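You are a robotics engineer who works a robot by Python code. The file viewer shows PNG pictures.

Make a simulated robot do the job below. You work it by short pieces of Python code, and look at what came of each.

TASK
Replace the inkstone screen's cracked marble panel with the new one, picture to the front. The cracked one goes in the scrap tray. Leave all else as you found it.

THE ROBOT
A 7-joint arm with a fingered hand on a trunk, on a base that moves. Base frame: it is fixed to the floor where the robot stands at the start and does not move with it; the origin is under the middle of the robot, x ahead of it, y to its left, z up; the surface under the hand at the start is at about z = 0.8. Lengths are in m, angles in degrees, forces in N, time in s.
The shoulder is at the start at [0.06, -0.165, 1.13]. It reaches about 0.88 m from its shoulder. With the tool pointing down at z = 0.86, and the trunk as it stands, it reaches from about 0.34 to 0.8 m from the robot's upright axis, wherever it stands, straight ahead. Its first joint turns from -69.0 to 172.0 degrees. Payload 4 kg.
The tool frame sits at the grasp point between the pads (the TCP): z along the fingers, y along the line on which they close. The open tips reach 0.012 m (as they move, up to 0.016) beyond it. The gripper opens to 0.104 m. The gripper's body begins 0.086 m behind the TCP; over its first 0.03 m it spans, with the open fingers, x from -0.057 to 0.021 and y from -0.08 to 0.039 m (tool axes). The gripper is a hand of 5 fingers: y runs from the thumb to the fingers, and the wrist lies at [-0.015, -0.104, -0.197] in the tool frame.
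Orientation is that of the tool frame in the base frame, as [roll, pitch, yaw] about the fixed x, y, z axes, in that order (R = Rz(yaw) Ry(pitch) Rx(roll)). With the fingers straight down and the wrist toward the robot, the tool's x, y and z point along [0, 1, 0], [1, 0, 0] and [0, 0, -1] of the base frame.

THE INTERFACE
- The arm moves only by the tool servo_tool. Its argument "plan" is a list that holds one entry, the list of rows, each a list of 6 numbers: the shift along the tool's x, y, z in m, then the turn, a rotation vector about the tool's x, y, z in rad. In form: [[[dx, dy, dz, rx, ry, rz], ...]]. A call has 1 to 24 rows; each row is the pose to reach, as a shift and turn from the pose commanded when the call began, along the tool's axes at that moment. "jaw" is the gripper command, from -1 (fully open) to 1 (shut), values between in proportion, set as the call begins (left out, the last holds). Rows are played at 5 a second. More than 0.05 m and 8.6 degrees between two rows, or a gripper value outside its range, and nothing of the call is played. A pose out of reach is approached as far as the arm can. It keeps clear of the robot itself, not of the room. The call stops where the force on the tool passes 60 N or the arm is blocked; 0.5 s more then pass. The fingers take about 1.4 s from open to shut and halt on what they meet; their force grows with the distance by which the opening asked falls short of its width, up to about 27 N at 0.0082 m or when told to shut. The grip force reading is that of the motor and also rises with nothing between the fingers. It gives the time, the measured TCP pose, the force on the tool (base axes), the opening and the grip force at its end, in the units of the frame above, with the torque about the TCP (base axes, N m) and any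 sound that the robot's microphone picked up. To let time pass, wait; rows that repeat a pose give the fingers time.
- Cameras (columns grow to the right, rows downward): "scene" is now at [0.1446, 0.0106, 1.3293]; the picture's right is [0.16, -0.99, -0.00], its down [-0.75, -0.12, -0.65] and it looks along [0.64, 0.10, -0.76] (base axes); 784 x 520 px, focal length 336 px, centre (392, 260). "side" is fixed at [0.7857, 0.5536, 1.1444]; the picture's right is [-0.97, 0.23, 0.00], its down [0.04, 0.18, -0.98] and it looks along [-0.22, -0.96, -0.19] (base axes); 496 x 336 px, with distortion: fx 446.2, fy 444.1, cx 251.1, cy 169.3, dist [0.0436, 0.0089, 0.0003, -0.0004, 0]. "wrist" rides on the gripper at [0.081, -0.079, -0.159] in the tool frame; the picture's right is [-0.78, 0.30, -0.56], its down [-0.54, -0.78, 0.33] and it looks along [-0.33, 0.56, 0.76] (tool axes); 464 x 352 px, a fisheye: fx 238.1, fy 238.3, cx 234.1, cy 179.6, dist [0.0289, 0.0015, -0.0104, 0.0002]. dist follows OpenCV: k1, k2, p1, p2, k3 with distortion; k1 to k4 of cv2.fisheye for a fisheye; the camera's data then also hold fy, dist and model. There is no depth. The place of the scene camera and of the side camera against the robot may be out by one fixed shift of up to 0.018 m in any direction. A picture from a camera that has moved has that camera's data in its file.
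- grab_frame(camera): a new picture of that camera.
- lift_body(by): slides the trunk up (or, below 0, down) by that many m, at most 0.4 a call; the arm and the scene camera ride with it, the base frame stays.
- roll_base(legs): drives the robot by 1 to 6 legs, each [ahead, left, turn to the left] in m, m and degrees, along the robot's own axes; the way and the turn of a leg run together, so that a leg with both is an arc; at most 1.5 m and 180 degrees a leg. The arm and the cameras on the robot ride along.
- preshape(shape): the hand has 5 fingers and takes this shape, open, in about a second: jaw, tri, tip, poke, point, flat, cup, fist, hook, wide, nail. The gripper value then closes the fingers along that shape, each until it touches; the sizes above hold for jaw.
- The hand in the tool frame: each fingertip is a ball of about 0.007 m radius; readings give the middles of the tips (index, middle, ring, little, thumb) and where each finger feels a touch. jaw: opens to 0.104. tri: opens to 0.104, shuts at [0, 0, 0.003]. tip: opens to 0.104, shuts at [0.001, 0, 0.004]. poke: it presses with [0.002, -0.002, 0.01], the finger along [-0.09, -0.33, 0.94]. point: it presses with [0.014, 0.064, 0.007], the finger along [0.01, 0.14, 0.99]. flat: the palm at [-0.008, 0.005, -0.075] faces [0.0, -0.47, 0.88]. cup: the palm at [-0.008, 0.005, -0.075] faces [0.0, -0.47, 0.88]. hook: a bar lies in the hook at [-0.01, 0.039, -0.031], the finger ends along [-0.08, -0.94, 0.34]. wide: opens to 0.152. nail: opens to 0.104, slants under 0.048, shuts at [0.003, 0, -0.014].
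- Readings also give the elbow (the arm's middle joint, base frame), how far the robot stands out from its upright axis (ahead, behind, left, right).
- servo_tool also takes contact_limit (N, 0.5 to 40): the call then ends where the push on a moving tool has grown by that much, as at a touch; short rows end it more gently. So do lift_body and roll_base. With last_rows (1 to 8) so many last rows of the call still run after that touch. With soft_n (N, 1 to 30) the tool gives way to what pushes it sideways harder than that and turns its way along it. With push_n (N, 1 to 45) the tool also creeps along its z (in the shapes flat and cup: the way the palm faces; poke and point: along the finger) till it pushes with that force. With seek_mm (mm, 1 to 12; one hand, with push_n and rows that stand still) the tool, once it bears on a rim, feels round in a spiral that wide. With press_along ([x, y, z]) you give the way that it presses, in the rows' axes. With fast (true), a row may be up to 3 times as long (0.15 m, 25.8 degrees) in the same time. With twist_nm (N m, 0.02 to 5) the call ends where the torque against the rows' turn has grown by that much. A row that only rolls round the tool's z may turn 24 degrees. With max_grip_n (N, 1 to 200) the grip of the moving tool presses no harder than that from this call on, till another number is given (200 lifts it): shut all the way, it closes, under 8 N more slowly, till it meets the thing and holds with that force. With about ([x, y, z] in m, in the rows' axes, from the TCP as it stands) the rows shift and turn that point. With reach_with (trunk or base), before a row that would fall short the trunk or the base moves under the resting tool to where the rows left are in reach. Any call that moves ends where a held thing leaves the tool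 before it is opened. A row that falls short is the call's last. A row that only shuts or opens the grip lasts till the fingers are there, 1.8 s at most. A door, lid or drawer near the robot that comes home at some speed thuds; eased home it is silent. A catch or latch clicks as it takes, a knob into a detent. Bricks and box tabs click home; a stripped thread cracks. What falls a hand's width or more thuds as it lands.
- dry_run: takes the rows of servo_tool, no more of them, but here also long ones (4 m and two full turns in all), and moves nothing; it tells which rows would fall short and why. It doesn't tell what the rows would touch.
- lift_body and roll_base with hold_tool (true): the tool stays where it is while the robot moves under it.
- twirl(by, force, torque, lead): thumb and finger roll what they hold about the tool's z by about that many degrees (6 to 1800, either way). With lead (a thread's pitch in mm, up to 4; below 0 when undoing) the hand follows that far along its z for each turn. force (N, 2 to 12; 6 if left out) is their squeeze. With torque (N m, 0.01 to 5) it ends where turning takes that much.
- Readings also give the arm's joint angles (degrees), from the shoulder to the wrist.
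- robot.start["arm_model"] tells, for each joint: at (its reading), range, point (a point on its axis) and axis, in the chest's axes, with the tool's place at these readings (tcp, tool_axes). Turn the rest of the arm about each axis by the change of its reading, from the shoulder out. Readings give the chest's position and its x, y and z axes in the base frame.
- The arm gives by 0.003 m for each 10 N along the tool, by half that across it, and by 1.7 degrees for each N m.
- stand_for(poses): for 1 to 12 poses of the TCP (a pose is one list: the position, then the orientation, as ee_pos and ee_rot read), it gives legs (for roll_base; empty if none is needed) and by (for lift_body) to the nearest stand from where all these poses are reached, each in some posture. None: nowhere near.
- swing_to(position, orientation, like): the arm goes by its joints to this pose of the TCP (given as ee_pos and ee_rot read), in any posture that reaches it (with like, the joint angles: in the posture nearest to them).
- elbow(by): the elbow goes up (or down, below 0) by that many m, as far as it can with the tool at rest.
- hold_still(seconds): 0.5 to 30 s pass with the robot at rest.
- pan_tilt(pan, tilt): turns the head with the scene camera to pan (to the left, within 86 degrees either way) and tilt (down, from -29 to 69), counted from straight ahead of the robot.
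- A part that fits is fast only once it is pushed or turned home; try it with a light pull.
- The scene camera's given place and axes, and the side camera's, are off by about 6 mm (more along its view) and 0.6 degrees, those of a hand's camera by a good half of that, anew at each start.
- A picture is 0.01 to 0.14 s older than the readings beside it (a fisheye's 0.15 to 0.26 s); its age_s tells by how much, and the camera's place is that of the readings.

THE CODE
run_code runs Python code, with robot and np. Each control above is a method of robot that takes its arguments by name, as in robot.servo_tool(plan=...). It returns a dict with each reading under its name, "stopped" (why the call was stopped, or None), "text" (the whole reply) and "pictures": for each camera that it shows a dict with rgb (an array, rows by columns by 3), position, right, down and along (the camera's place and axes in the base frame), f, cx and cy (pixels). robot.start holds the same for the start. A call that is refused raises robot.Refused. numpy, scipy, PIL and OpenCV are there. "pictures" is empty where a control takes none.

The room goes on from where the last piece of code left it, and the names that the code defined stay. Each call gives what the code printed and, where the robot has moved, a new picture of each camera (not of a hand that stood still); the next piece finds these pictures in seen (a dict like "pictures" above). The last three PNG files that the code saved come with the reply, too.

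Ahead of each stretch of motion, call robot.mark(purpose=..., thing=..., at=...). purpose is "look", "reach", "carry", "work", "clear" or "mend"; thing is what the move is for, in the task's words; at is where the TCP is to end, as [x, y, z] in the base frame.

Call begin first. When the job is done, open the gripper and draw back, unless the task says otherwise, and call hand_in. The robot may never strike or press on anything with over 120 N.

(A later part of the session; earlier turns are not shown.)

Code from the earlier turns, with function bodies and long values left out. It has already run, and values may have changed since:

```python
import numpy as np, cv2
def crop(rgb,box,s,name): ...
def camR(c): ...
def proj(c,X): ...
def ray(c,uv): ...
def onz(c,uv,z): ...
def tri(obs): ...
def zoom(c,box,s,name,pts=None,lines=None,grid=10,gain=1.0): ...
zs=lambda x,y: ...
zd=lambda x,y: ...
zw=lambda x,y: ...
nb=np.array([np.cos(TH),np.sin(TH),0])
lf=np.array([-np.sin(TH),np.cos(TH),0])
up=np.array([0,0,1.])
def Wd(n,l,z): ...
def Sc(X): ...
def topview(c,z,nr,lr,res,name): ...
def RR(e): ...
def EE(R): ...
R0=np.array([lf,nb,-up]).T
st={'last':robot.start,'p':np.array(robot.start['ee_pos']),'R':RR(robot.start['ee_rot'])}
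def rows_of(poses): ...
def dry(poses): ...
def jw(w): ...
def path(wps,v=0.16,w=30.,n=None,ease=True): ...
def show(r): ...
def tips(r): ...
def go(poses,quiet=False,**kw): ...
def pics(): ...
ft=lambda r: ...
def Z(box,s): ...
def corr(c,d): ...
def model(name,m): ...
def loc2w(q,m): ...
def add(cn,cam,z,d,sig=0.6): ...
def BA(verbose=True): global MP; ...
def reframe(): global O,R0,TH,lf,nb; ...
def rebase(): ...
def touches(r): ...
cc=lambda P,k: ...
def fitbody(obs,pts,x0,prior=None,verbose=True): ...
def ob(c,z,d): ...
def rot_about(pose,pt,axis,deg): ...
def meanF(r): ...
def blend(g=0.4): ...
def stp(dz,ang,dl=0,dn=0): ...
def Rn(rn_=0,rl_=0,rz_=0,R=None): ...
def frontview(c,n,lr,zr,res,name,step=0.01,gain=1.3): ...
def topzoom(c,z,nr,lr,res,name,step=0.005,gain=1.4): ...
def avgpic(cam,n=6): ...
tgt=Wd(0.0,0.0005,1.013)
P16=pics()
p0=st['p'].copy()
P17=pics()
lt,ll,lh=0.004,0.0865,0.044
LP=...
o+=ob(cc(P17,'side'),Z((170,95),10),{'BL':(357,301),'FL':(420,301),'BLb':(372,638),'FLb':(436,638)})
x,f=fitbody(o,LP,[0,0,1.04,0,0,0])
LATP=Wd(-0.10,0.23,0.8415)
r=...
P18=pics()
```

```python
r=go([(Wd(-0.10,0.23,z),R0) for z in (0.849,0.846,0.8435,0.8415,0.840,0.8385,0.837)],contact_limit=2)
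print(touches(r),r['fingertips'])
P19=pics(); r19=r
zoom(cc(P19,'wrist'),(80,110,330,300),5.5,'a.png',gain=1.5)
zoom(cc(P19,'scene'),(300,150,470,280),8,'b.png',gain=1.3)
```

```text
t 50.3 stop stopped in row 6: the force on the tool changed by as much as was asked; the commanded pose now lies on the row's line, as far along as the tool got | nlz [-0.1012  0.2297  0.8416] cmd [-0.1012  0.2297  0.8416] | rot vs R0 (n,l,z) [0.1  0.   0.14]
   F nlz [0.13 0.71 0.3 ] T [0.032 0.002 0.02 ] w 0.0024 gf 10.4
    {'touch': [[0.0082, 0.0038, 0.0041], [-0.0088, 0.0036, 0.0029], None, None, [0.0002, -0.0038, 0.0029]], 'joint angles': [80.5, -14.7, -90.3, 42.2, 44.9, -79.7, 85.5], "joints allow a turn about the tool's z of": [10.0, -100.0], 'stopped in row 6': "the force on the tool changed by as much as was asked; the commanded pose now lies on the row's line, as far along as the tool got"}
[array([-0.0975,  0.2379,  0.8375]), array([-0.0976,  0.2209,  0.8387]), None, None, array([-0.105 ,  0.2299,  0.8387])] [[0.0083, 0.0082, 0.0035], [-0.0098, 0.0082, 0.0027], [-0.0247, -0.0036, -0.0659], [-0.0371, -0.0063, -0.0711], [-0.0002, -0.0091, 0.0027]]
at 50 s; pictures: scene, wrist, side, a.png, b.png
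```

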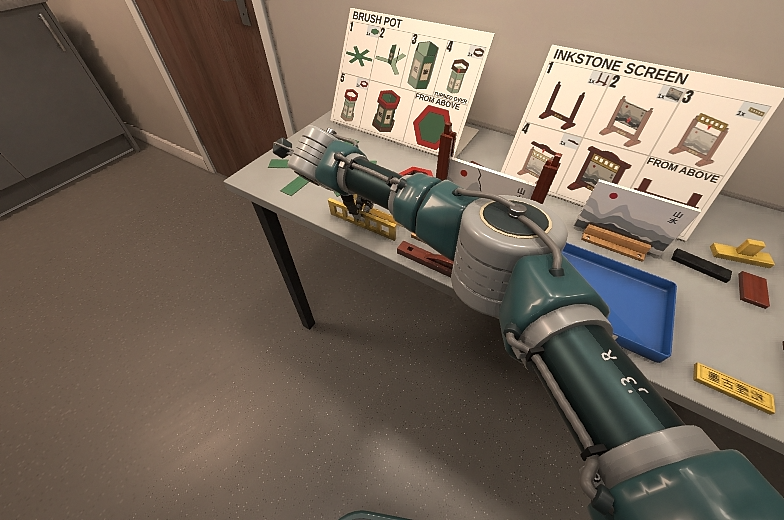

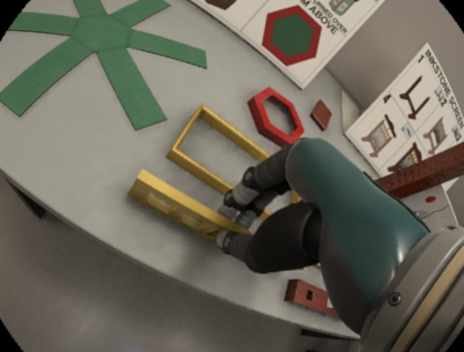

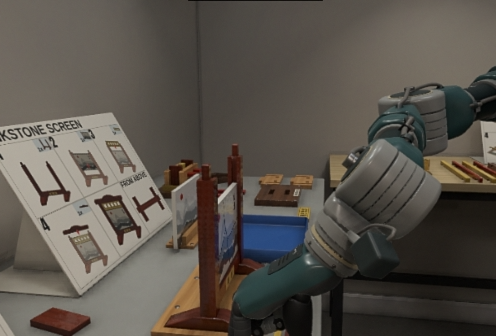

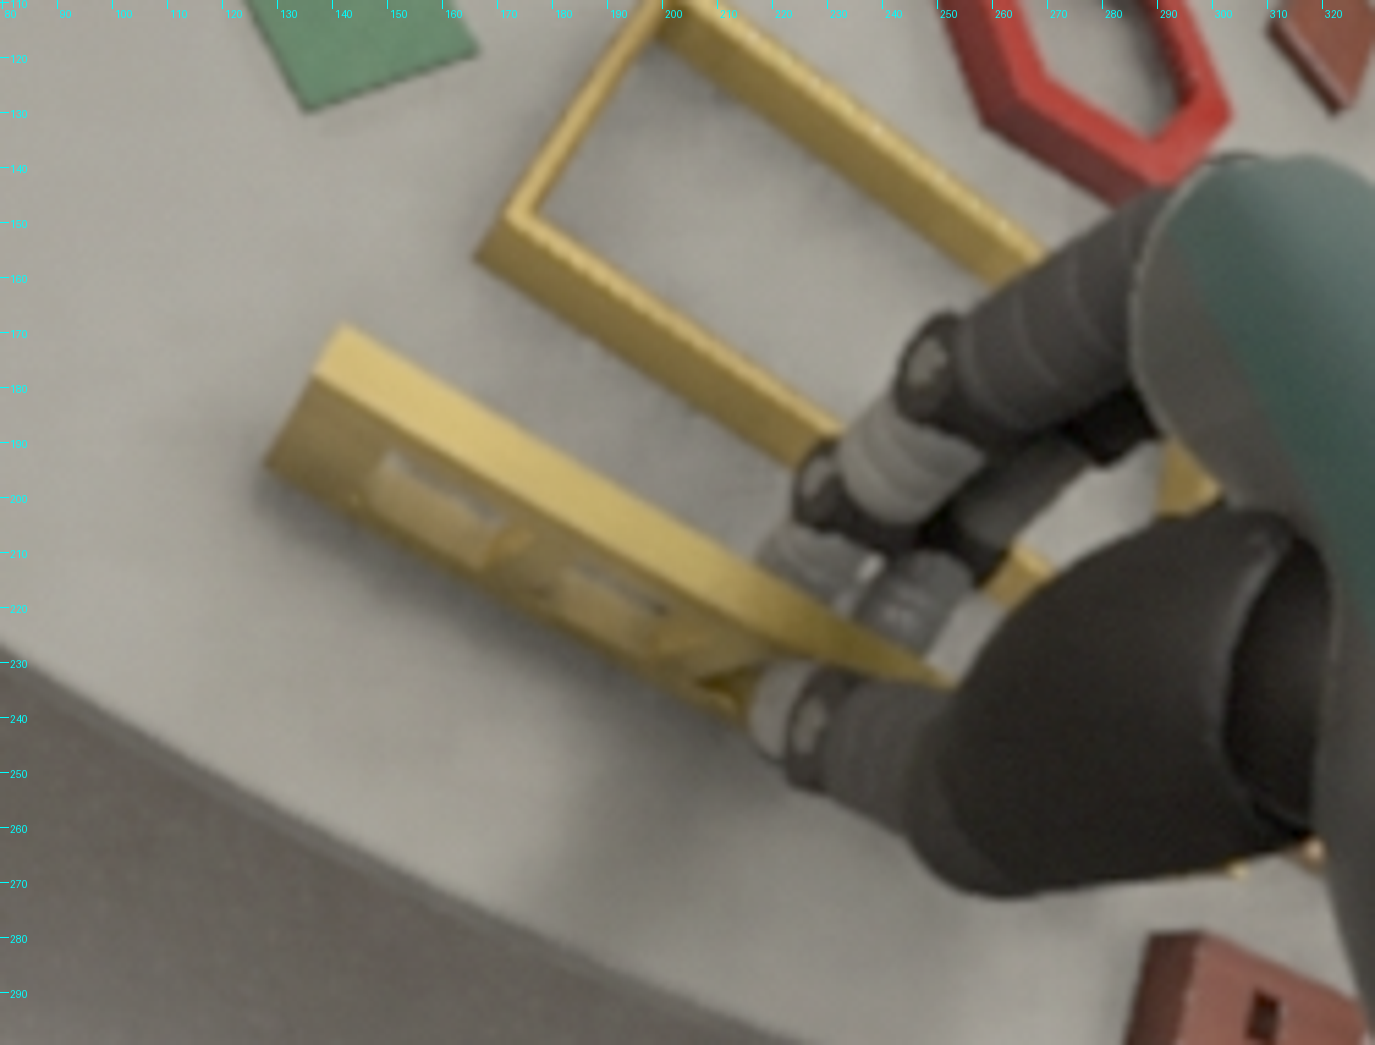

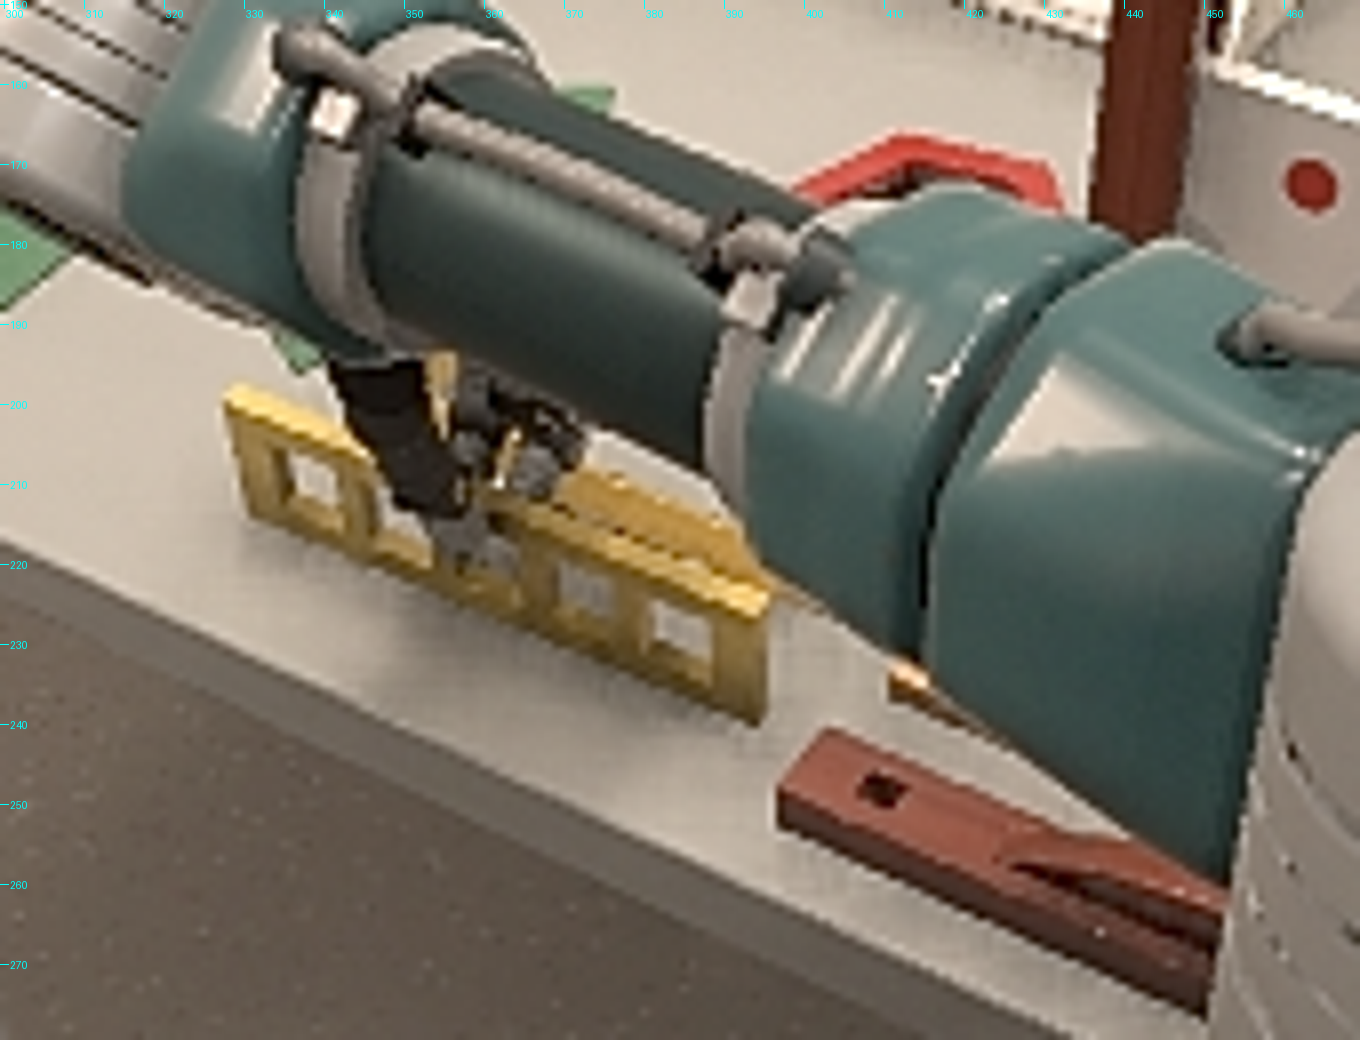

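```python
LAT_PARK=(np.array(r['ee_pos']),RR(r['ee_rot']))
st['p']=Wd(-0.1006,0.230,0.8416); st['R']=R0
robot.mark(purpose='clear',thing='lattice of the inkstone screen',at=list(map(float,Wd(-0.1006,0.23,0.88))))
r=go([(st['p'],R0)],jaw=jw(0.034))
tg=Wd(0.0,0.0,0.998)
robot.mark(purpose='reach',thing='cracked marble panel',at=list(map(float,tg)))
r=go(path([(Wd(-0.1006,0.23,0.875),R0),(Wd(-0.10,0.13,0.96),R0),(Wd(-0.075,0.015,1.003),R0),(Wd(-0.03,0.002,1.006),R0),(tg,R0)],v=0.16))
P20=pics(); r20=r
zoom(cc(P20,'wrist'),(60,110,340,340),5,'a.png',gain=1.5)
zoom(cc(P20,'scene'),(300,150,470,280),7,'b.png',gain=1.3)
```

```text
t 52.1 stop None | nlz [-0.1002  0.2304  0.8413] cmd [-0.1006  0.23    0.8416] | rot vs R0 (n,l,z) [ 0.   -0.    0.14]
   F nlz [ 0.14 -0.59 -0.7 ] T [0.009 0.004 0.03 ] w 0.0345 gf 0.0
    {'mean force': [-0.03, -0.15, -0.05], 'joint angles': [80.5, -14.9, -90.3, 41.9, 44.9, -79.6, 85.3], "joints allow a turn about the tool's z of": [10.0, -100.0]}
t 56.3 stop None | nlz [0.0004 0.002  0.9972] cmd [0.    0.    0.998] | rot vs R0 (n,l,z) [0.1  0.   0.14]
   F nlz [-0.52 -1.09  0.5 ] T [ 0.022 -0.001  0.01 ] w 0.0345 gf 0.1
    {'joint angles': [90.7, 25.7, -79.6, 80.7, 52.6, -91.2, 73.9], "joints allow a turn about the tool's z of": [80.0, -120.0]}
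at 56 s; pictures: scene, wrist, side, a.png, b.png
```

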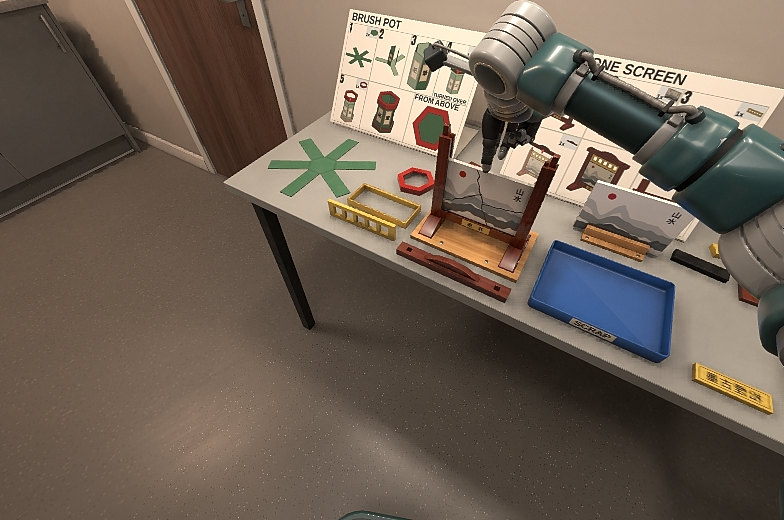

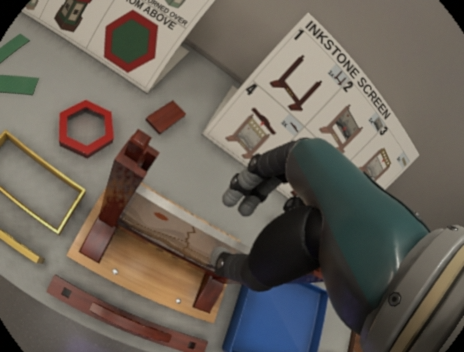

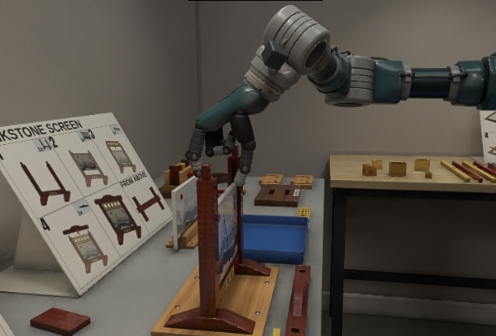

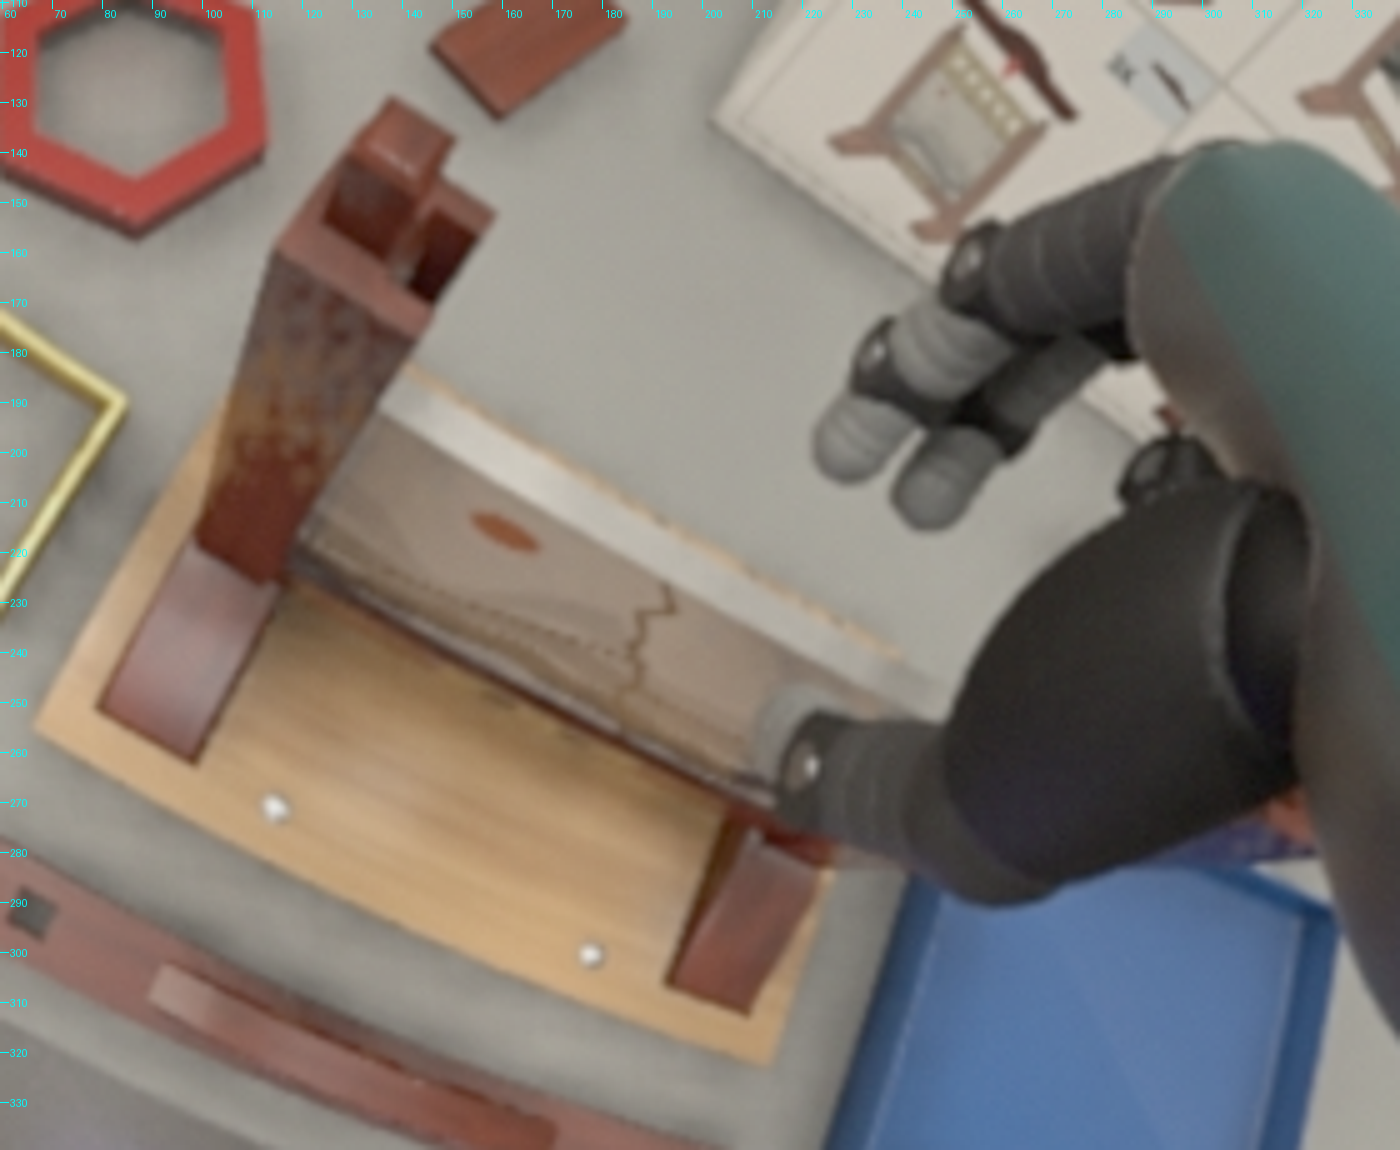

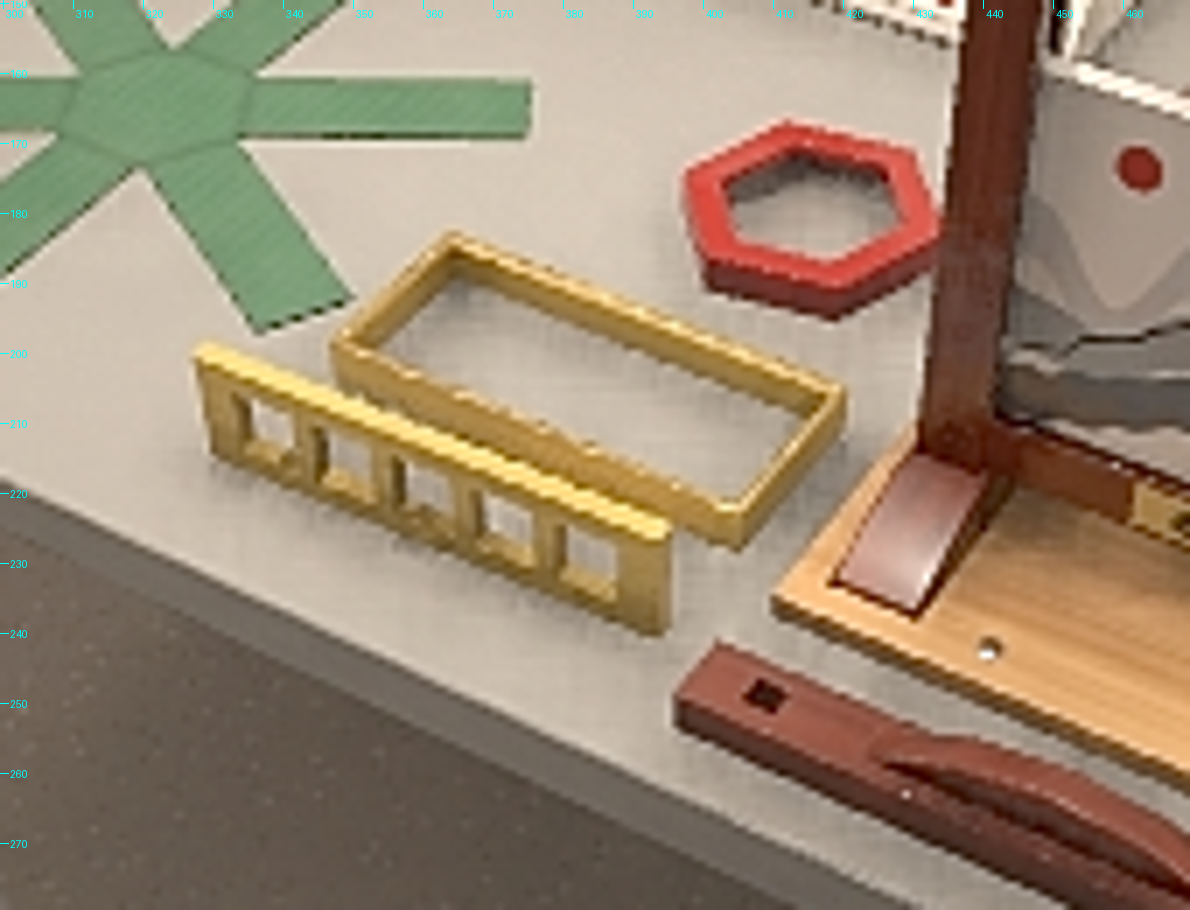

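```python
topzoom(cc(P20,'wrist'),0.971,(-0.025,0.025),(-0.06,0.115),0.00014,'a.png',step=0.01)
topzoom(cc(P20,'wrist'),1.0155,(-0.025,0.025),(0.05,0.115),0.00006,'b.png')
blend(0.6)
tgt=Wd(0.0,0.0,0.956)
robot.mark(purpose='reach',thing='cracked marble panel',at=list(map(float,tgt)))
r=go(path([(tgt,R0)],v=0.06),jaw=jw(0.026))
r=go([(tgt,R0)]*3,jaw=1.0,max_grip_n=16)
print(meanF(r),touches(r),r['fingertips'])
P21=pics(); r21=r
zoom(cc(P21,'side'),(170,130,270,230),10,'c.png',gain=1.5,pts=ft(r))
```

```text
t 57.7 stop None | nlz [0.0001 0.0004 0.9566] cmd [0.    0.    0.956] | rot vs R0 (n,l,z) [0.1  0.   0.14]
   F nlz [ 0.63  0.05 -0.6 ] T [-0.005 -0.013  0.   ] w 0.0262 gf 0.1
    {'joint angles': [87.6, 26.6, -81.8, 82.0, 50.6, -88.1, 76.3], "joints allow a turn about the tool's z of": [80.0, -120.0]}
t 59.8 stop None | nlz [-0.0007 -0.0009  0.9557] cmd [0.    0.    0.956] | rot vs R0 (n,l,z) [ 0.1  -0.1   0.04]
   F nlz [ 3.24  1.59 -0.4 ] T [ 0.014 -0.059  0.   ] w 0.0033 gf 16.1
    {'mean force': [1.65, -0.04, 0.28], 'touch': [[0.008, 0.0044, 0.0041], [-0.0093, 0.0037, 0.0045], None, None, [-0.0004, -0.0043, 0.0018]], 'joint angles': [87.6, 26.8, -81.8, 82.3, 50.5, -88.1, 76.5], "joints allow a turn about the tool's z of": [80.0, -120.0]}
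[1.54 0.61 0.28] [array([0.0037, 0.0071, 0.9516]), array([ 0.003 , -0.0102,  0.9512]), None, None, array([-0.005 , -0.0013,  0.9539])] [[0.009, 0.0072, 0.003], [-0.0094, 0.0092, 0.0035], [-0.0252, -0.0074, -0.0632], [-0.0368, -0.0064, -0.0683], [-0.0001, -0.0091, 0.0015]]
at 60 s; pictures: scene, wrist, side, a.png, b.png, c.png
```

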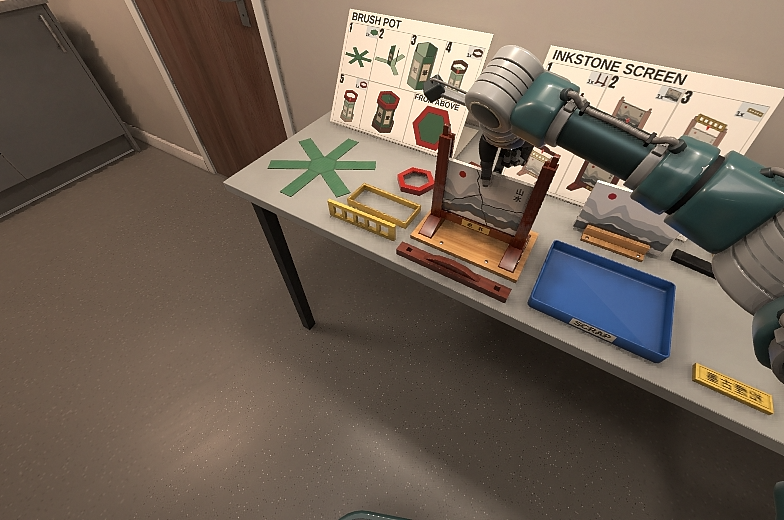

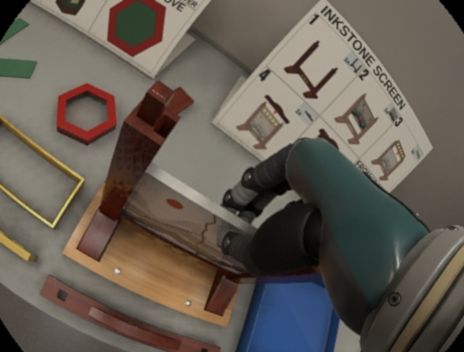

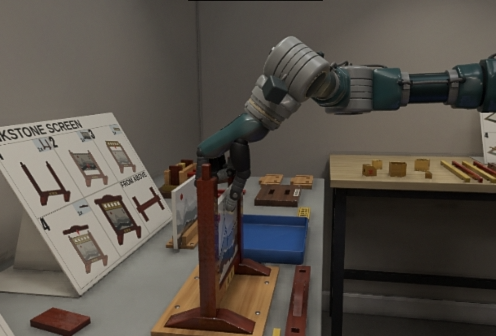

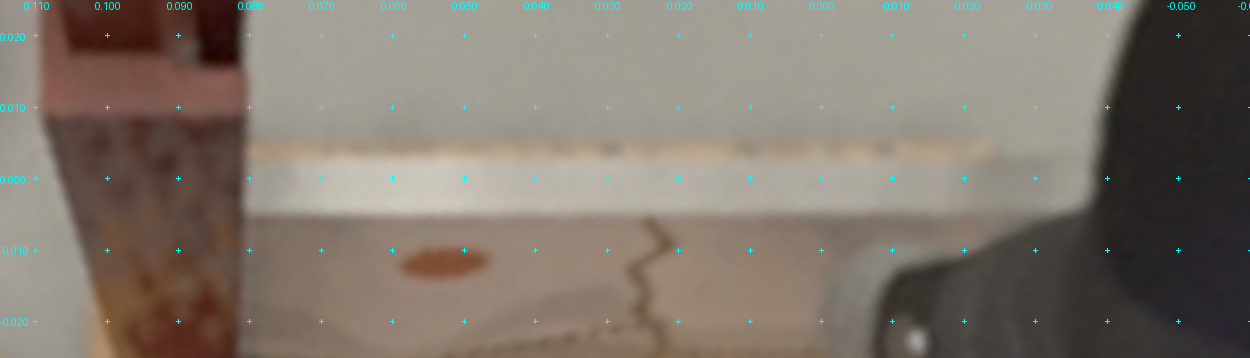

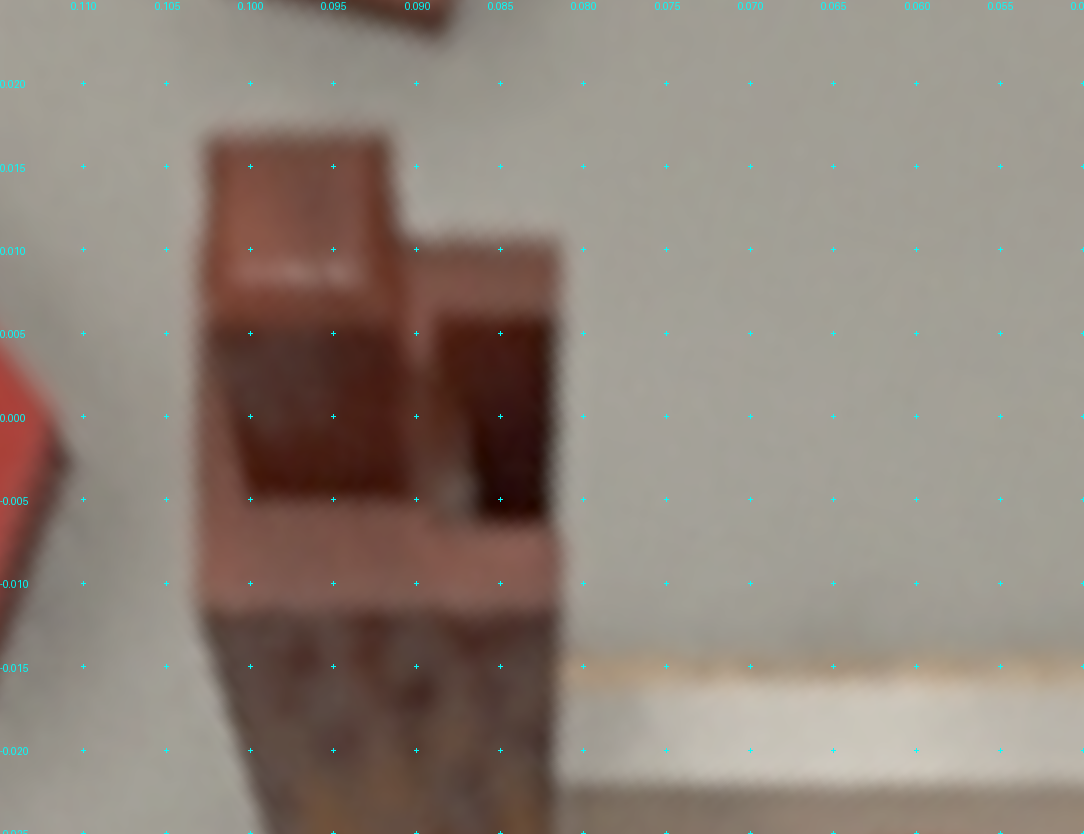

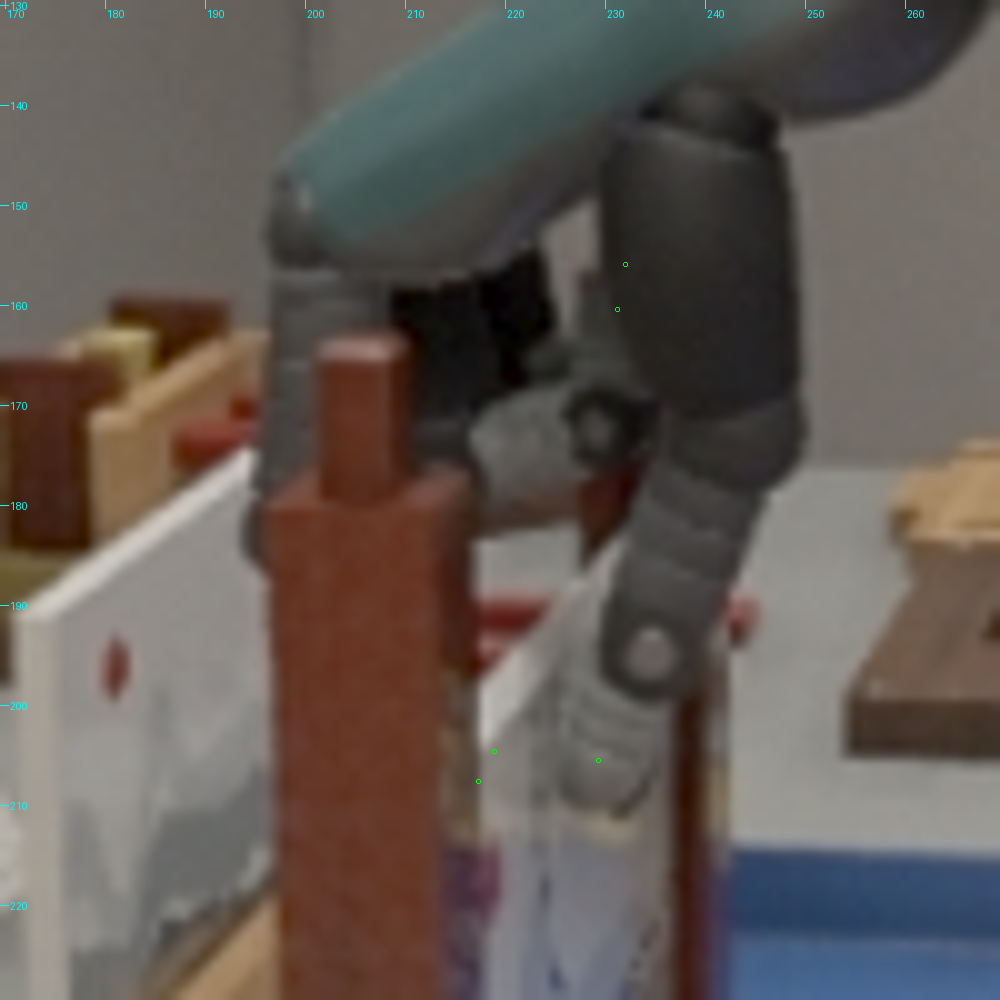

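```python
PAN_SEAT=(np.array(r['ee_pos']),RR(r['ee_rot']))
p0=st['p'].copy()+nb*0.0015+lf*0.0005
robot.mark(purpose='work',thing='cracked marble panel',at=list(map(float,p0+up*0.195)))
r=go([(p0+up*d,R0) for d in (0.001,0.005,0.010,0.016,0.024,0.032,0.04)],contact_limit=9)
print(touches(r),r['fingertips'])
```

```text
t 62.0 stop None | nlz [0.0011 0.0012 0.9958] cmd [0.0015 0.0005 0.996 ] | rot vs R0 (n,l,z) [0.1  0.   0.14]
   F nlz [-0.39  0.16 -4.9 ] T [-0.015 -0.017 -0.01 ] w 0.0029 gf 15.9
    {'touch': [[0.009, 0.003, 0.0039], [-0.0093, 0.0033, 0.0029], None, None, [-0.0003, -0.0045, 0.003]], 'joint angles': [90.7, 25.9, -79.5, 80.6, 52.6, -91.1, 73.6], "joints allow a turn about the tool's z of": [80.0, -120.0]}
[array([0.0041, 0.0103, 0.9919]), array([ 0.0044, -0.008 ,  0.9929]), None, None, array([-0.0034,  0.0009,  0.9928])] [[0.009, 0.0072, 0.003], [-0.0088, 0.0078, 0.004], [-0.0248, -0.0052, -0.0647], [-0.0365, -0.0055, -0.0706], [0.0002, -0.0099, 0.0037]]
at 62 s; pictures: scene, wrist, side
```

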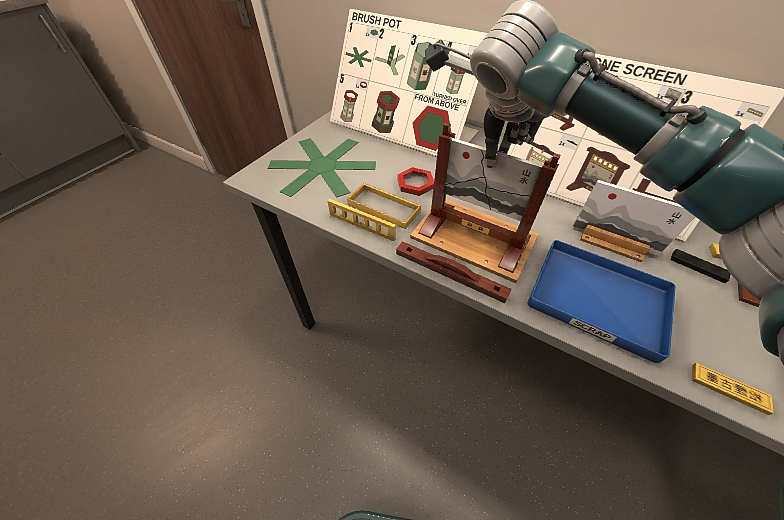

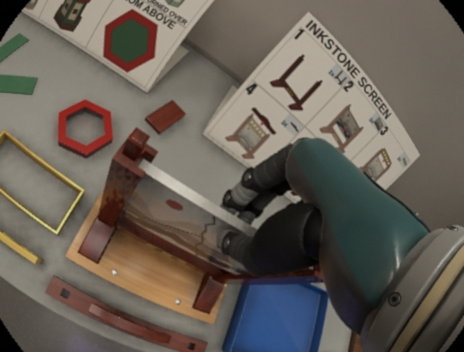

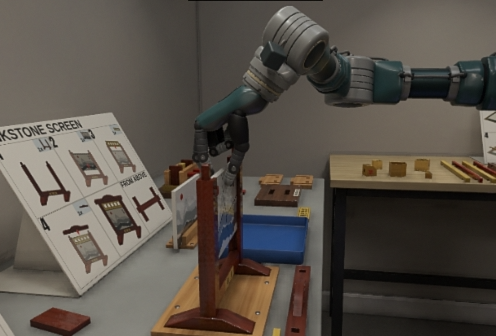

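```python
def sun(c,guess,rad=12):
    im=c['rgb'].astype(float); u,v=map(int,guess)
    sub=im[v-rad:v+rad+1,u-rad:u+rad+1]; red=sub[...,0]-0.5*(sub[...,1]+sub[...,2])
    bg=np.median(red); w=np.clip(red-bg-0.25*(red.max()-bg),0,None); V,U=np.mgrid[v-rad:v+rad+1,u-rad:u+rad+1]
    return np.array([(U*w).sum(),(V*w).sum()])/w.sum()
P22=dict(seen)
print(sun(P21['wrist'],(174,204)),sun(P22['wrist'],(174,204)))
r=go([(p0+up*d,R0) for d in np.r_[0.045,np.arange(0.055,0.166,0.011),0.172]],contact_limit=4)
print(touches(r),r['fingertips'])
P23=pics(); r23=r
print(sun(P23['wrist'],(174,204)))
zoom(cc(P23,'wrist'),(80,130,330,320),5.5,'a.png',gain=1.5)
zoom(cc(P23,'scene'),(420,40,600,200),7,'b.png',gain=1.3)
zoom(cc(P23,'side'),(170,60,270,200),8,'c.png',gain=1.5,pts=ft(r))
```

```text
[174.3833 203.7742] [173.6679 204.7582]
t 67.9 stop None | nlz [ 0.0022 -0.0001  1.1288] cmd [0.0015 0.0005 1.128 ] | rot vs R0 (n,l,z) [0.1  0.1  0.14]
   F nlz [-0.52  0.97 -4.8 ] T [0. 0. 0.] w 0.0026 gf 16.3
    {'touch': [[0.0098, 0.0018, 0.0038], [-0.0099, 0.0045, 0.0037], None, None, [-0.0001, -0.0042, 0.0029]], 'joint angles': [103.4, 21.5, -75.8, 70.8, 59.8, -98.5, 64.9], "joints allow a turn about the tool's z of": [60.0, -110.0]}
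[array([0.004 , 0.0097, 1.125 ]), array([ 0.0067, -0.01  ,  1.1251]), None, None, array([-0.002 , -0.0002,  1.1259])] [[0.0093, 0.0074, 0.0029], [-0.0088, 0.0078, 0.004], [-0.0257, -0.0041, -0.0649], [-0.0365, -0.0055, -0.0706], [-0.0006, -0.0098, 0.0024]]
[172.5016 209.0841]
at 68 s; pictures: scene, wrist, side, a.png, b.png, c.png
```

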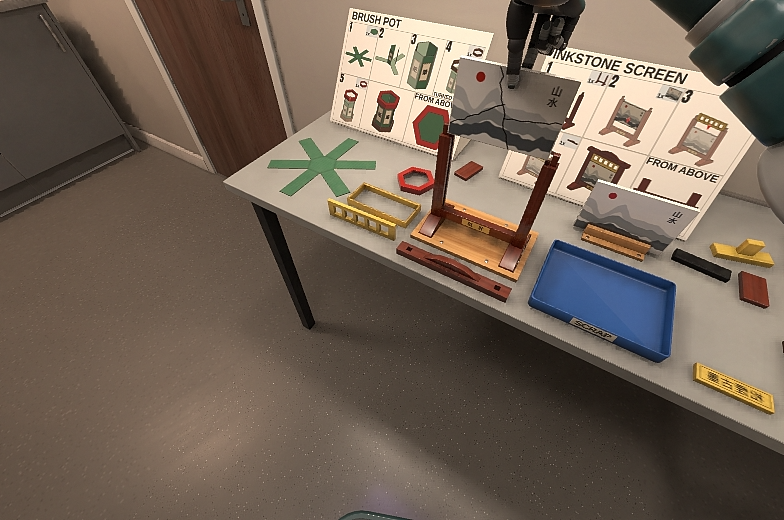

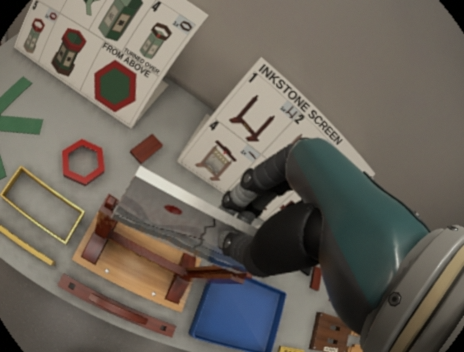

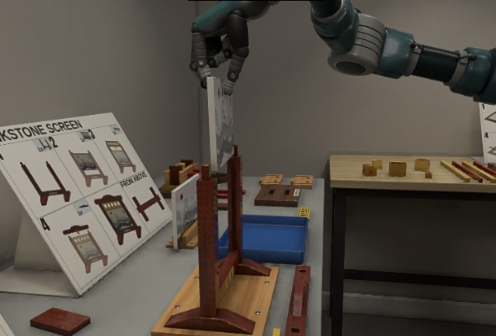

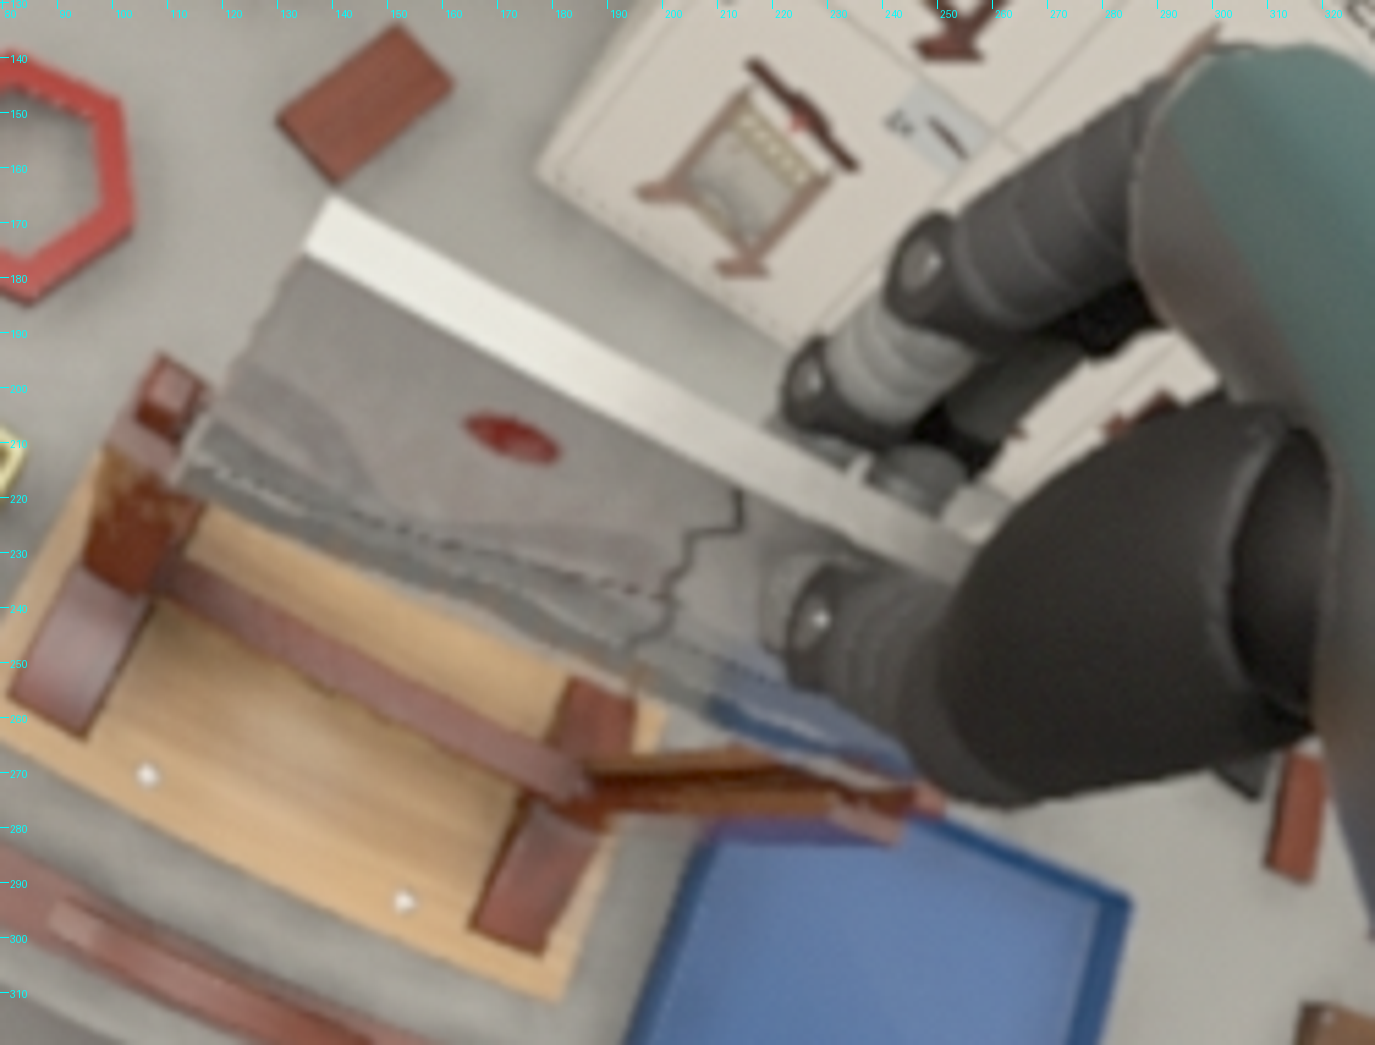

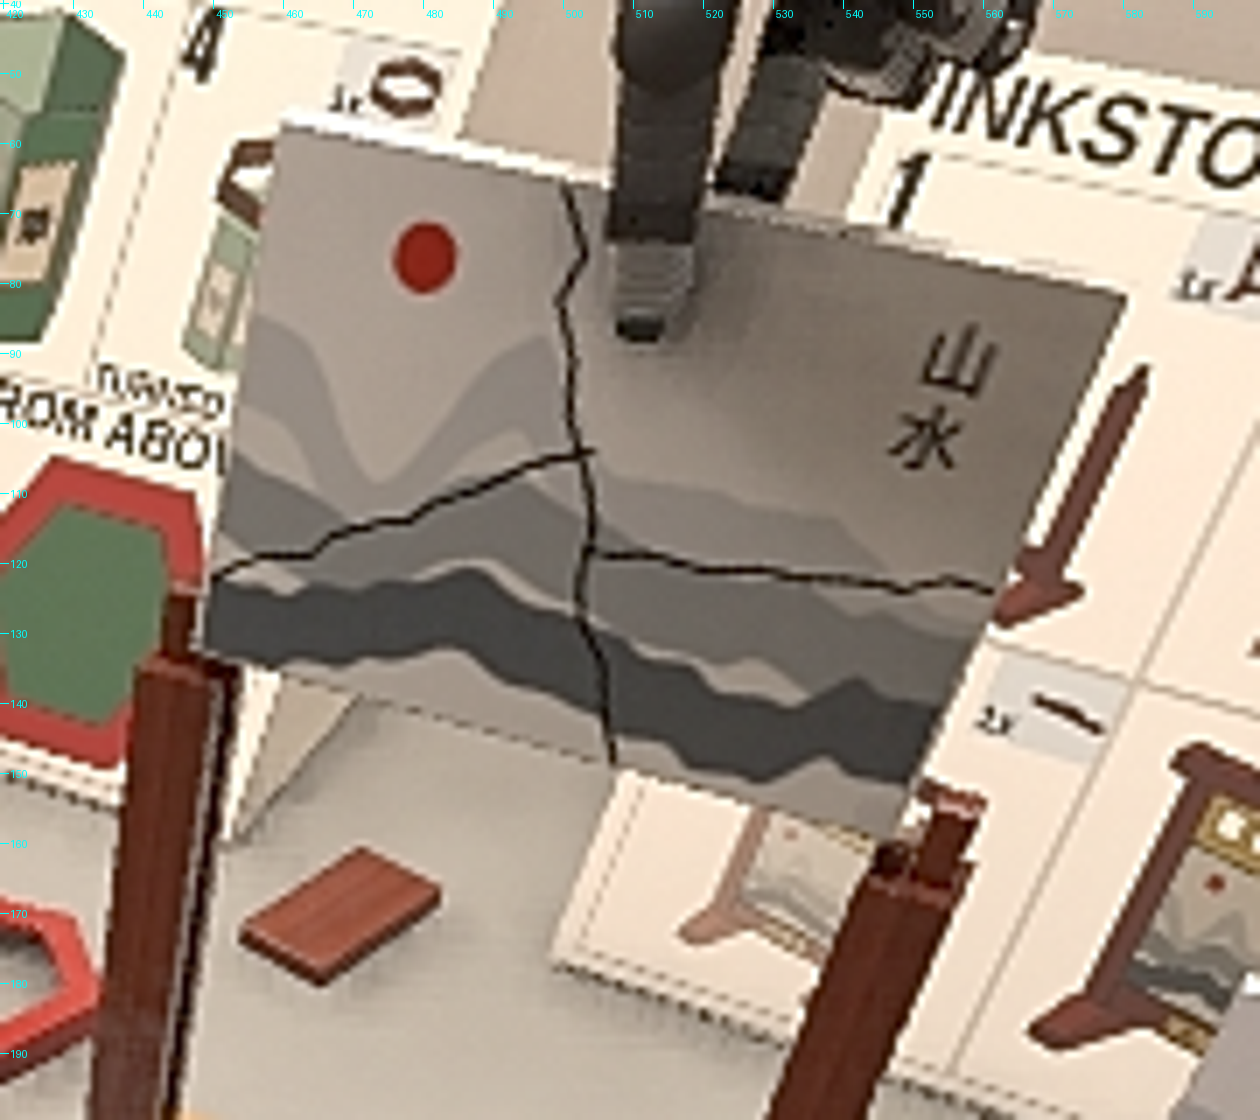

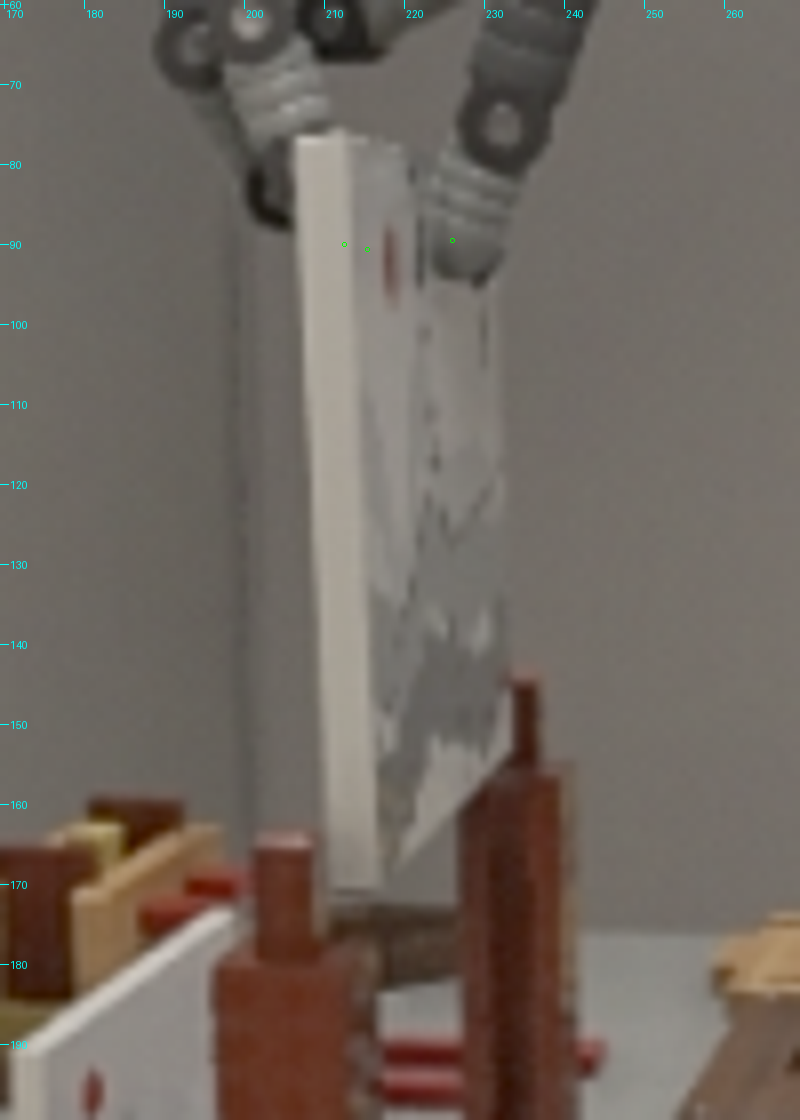

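```python
pt_,pl,ph=0.004,0.0865,0.120
PP={'FL':(-pt_,pl,ph),'BL':(pt_,pl,ph),'FR':(-pt_,-pl,ph),'BR':(pt_,-pl,ph),'FLb':(-pt_,pl,0),'BLb':(pt_,pl,0),'FRb':(-pt_,-pl,0),'BRb':(pt_,-pl,0),'sun':(-pt_,0.0495,0.0995)}
o=ob(cc(P23,'wrist'),Z((80,130),5.5),{'FL':(303,247),'BL':(331,195),'FLb':(170,482),'sun':(511,438)})
o+=ob(cc(P23,'scene'),Z((420,40),7),{'FL':(282,128),'FLb':(203,648),'FR':(1128,296),'FRb':(890,840),'sun':(425,257)})
o+=ob(cc(P23,'side'),Z((170,60),8),{'BL':(295,137),'FL':(347,137),'BLb':(330,890),'FLb':(380,890),'sun':(391,265)})
x,f=fitbody(o,PP,[0,0,1.02,0,0,2]); xp23=x
zoom(cc(P23,'scene'),(510,165,720,375),6,'a.png',gain=1.2)
zoom(cc(P23,'side'),(155,165,325,285),7,'b.png',gain=1.4)
zoom(cc(P23,'wrist'),(180,260,300,352),8,'c.png',gain=1.4)
```

```text
pose [-0.0034  0.0026  1.0228  1.0675  1.6006  4.2259] sd [0.0008 0.0005 0.0004 0.2255 0.2121 0.5641]
[[0.1, 0.5], [0.2, 0.1], [-0.2, -0.6], [0.6, 0.4], [-1.9, -1.6], [-2.5, 0.8], [0.5, -0.8], [0.6, 1.0], [-1.2, 0.1], [-0.3, -0.4], [-0.4, -0.6], [-0.1, 1.0], [-0.2, 0.9], [-0.2, 0.1]]
at 68 s; pictures: a.png, b.png, c.png
```

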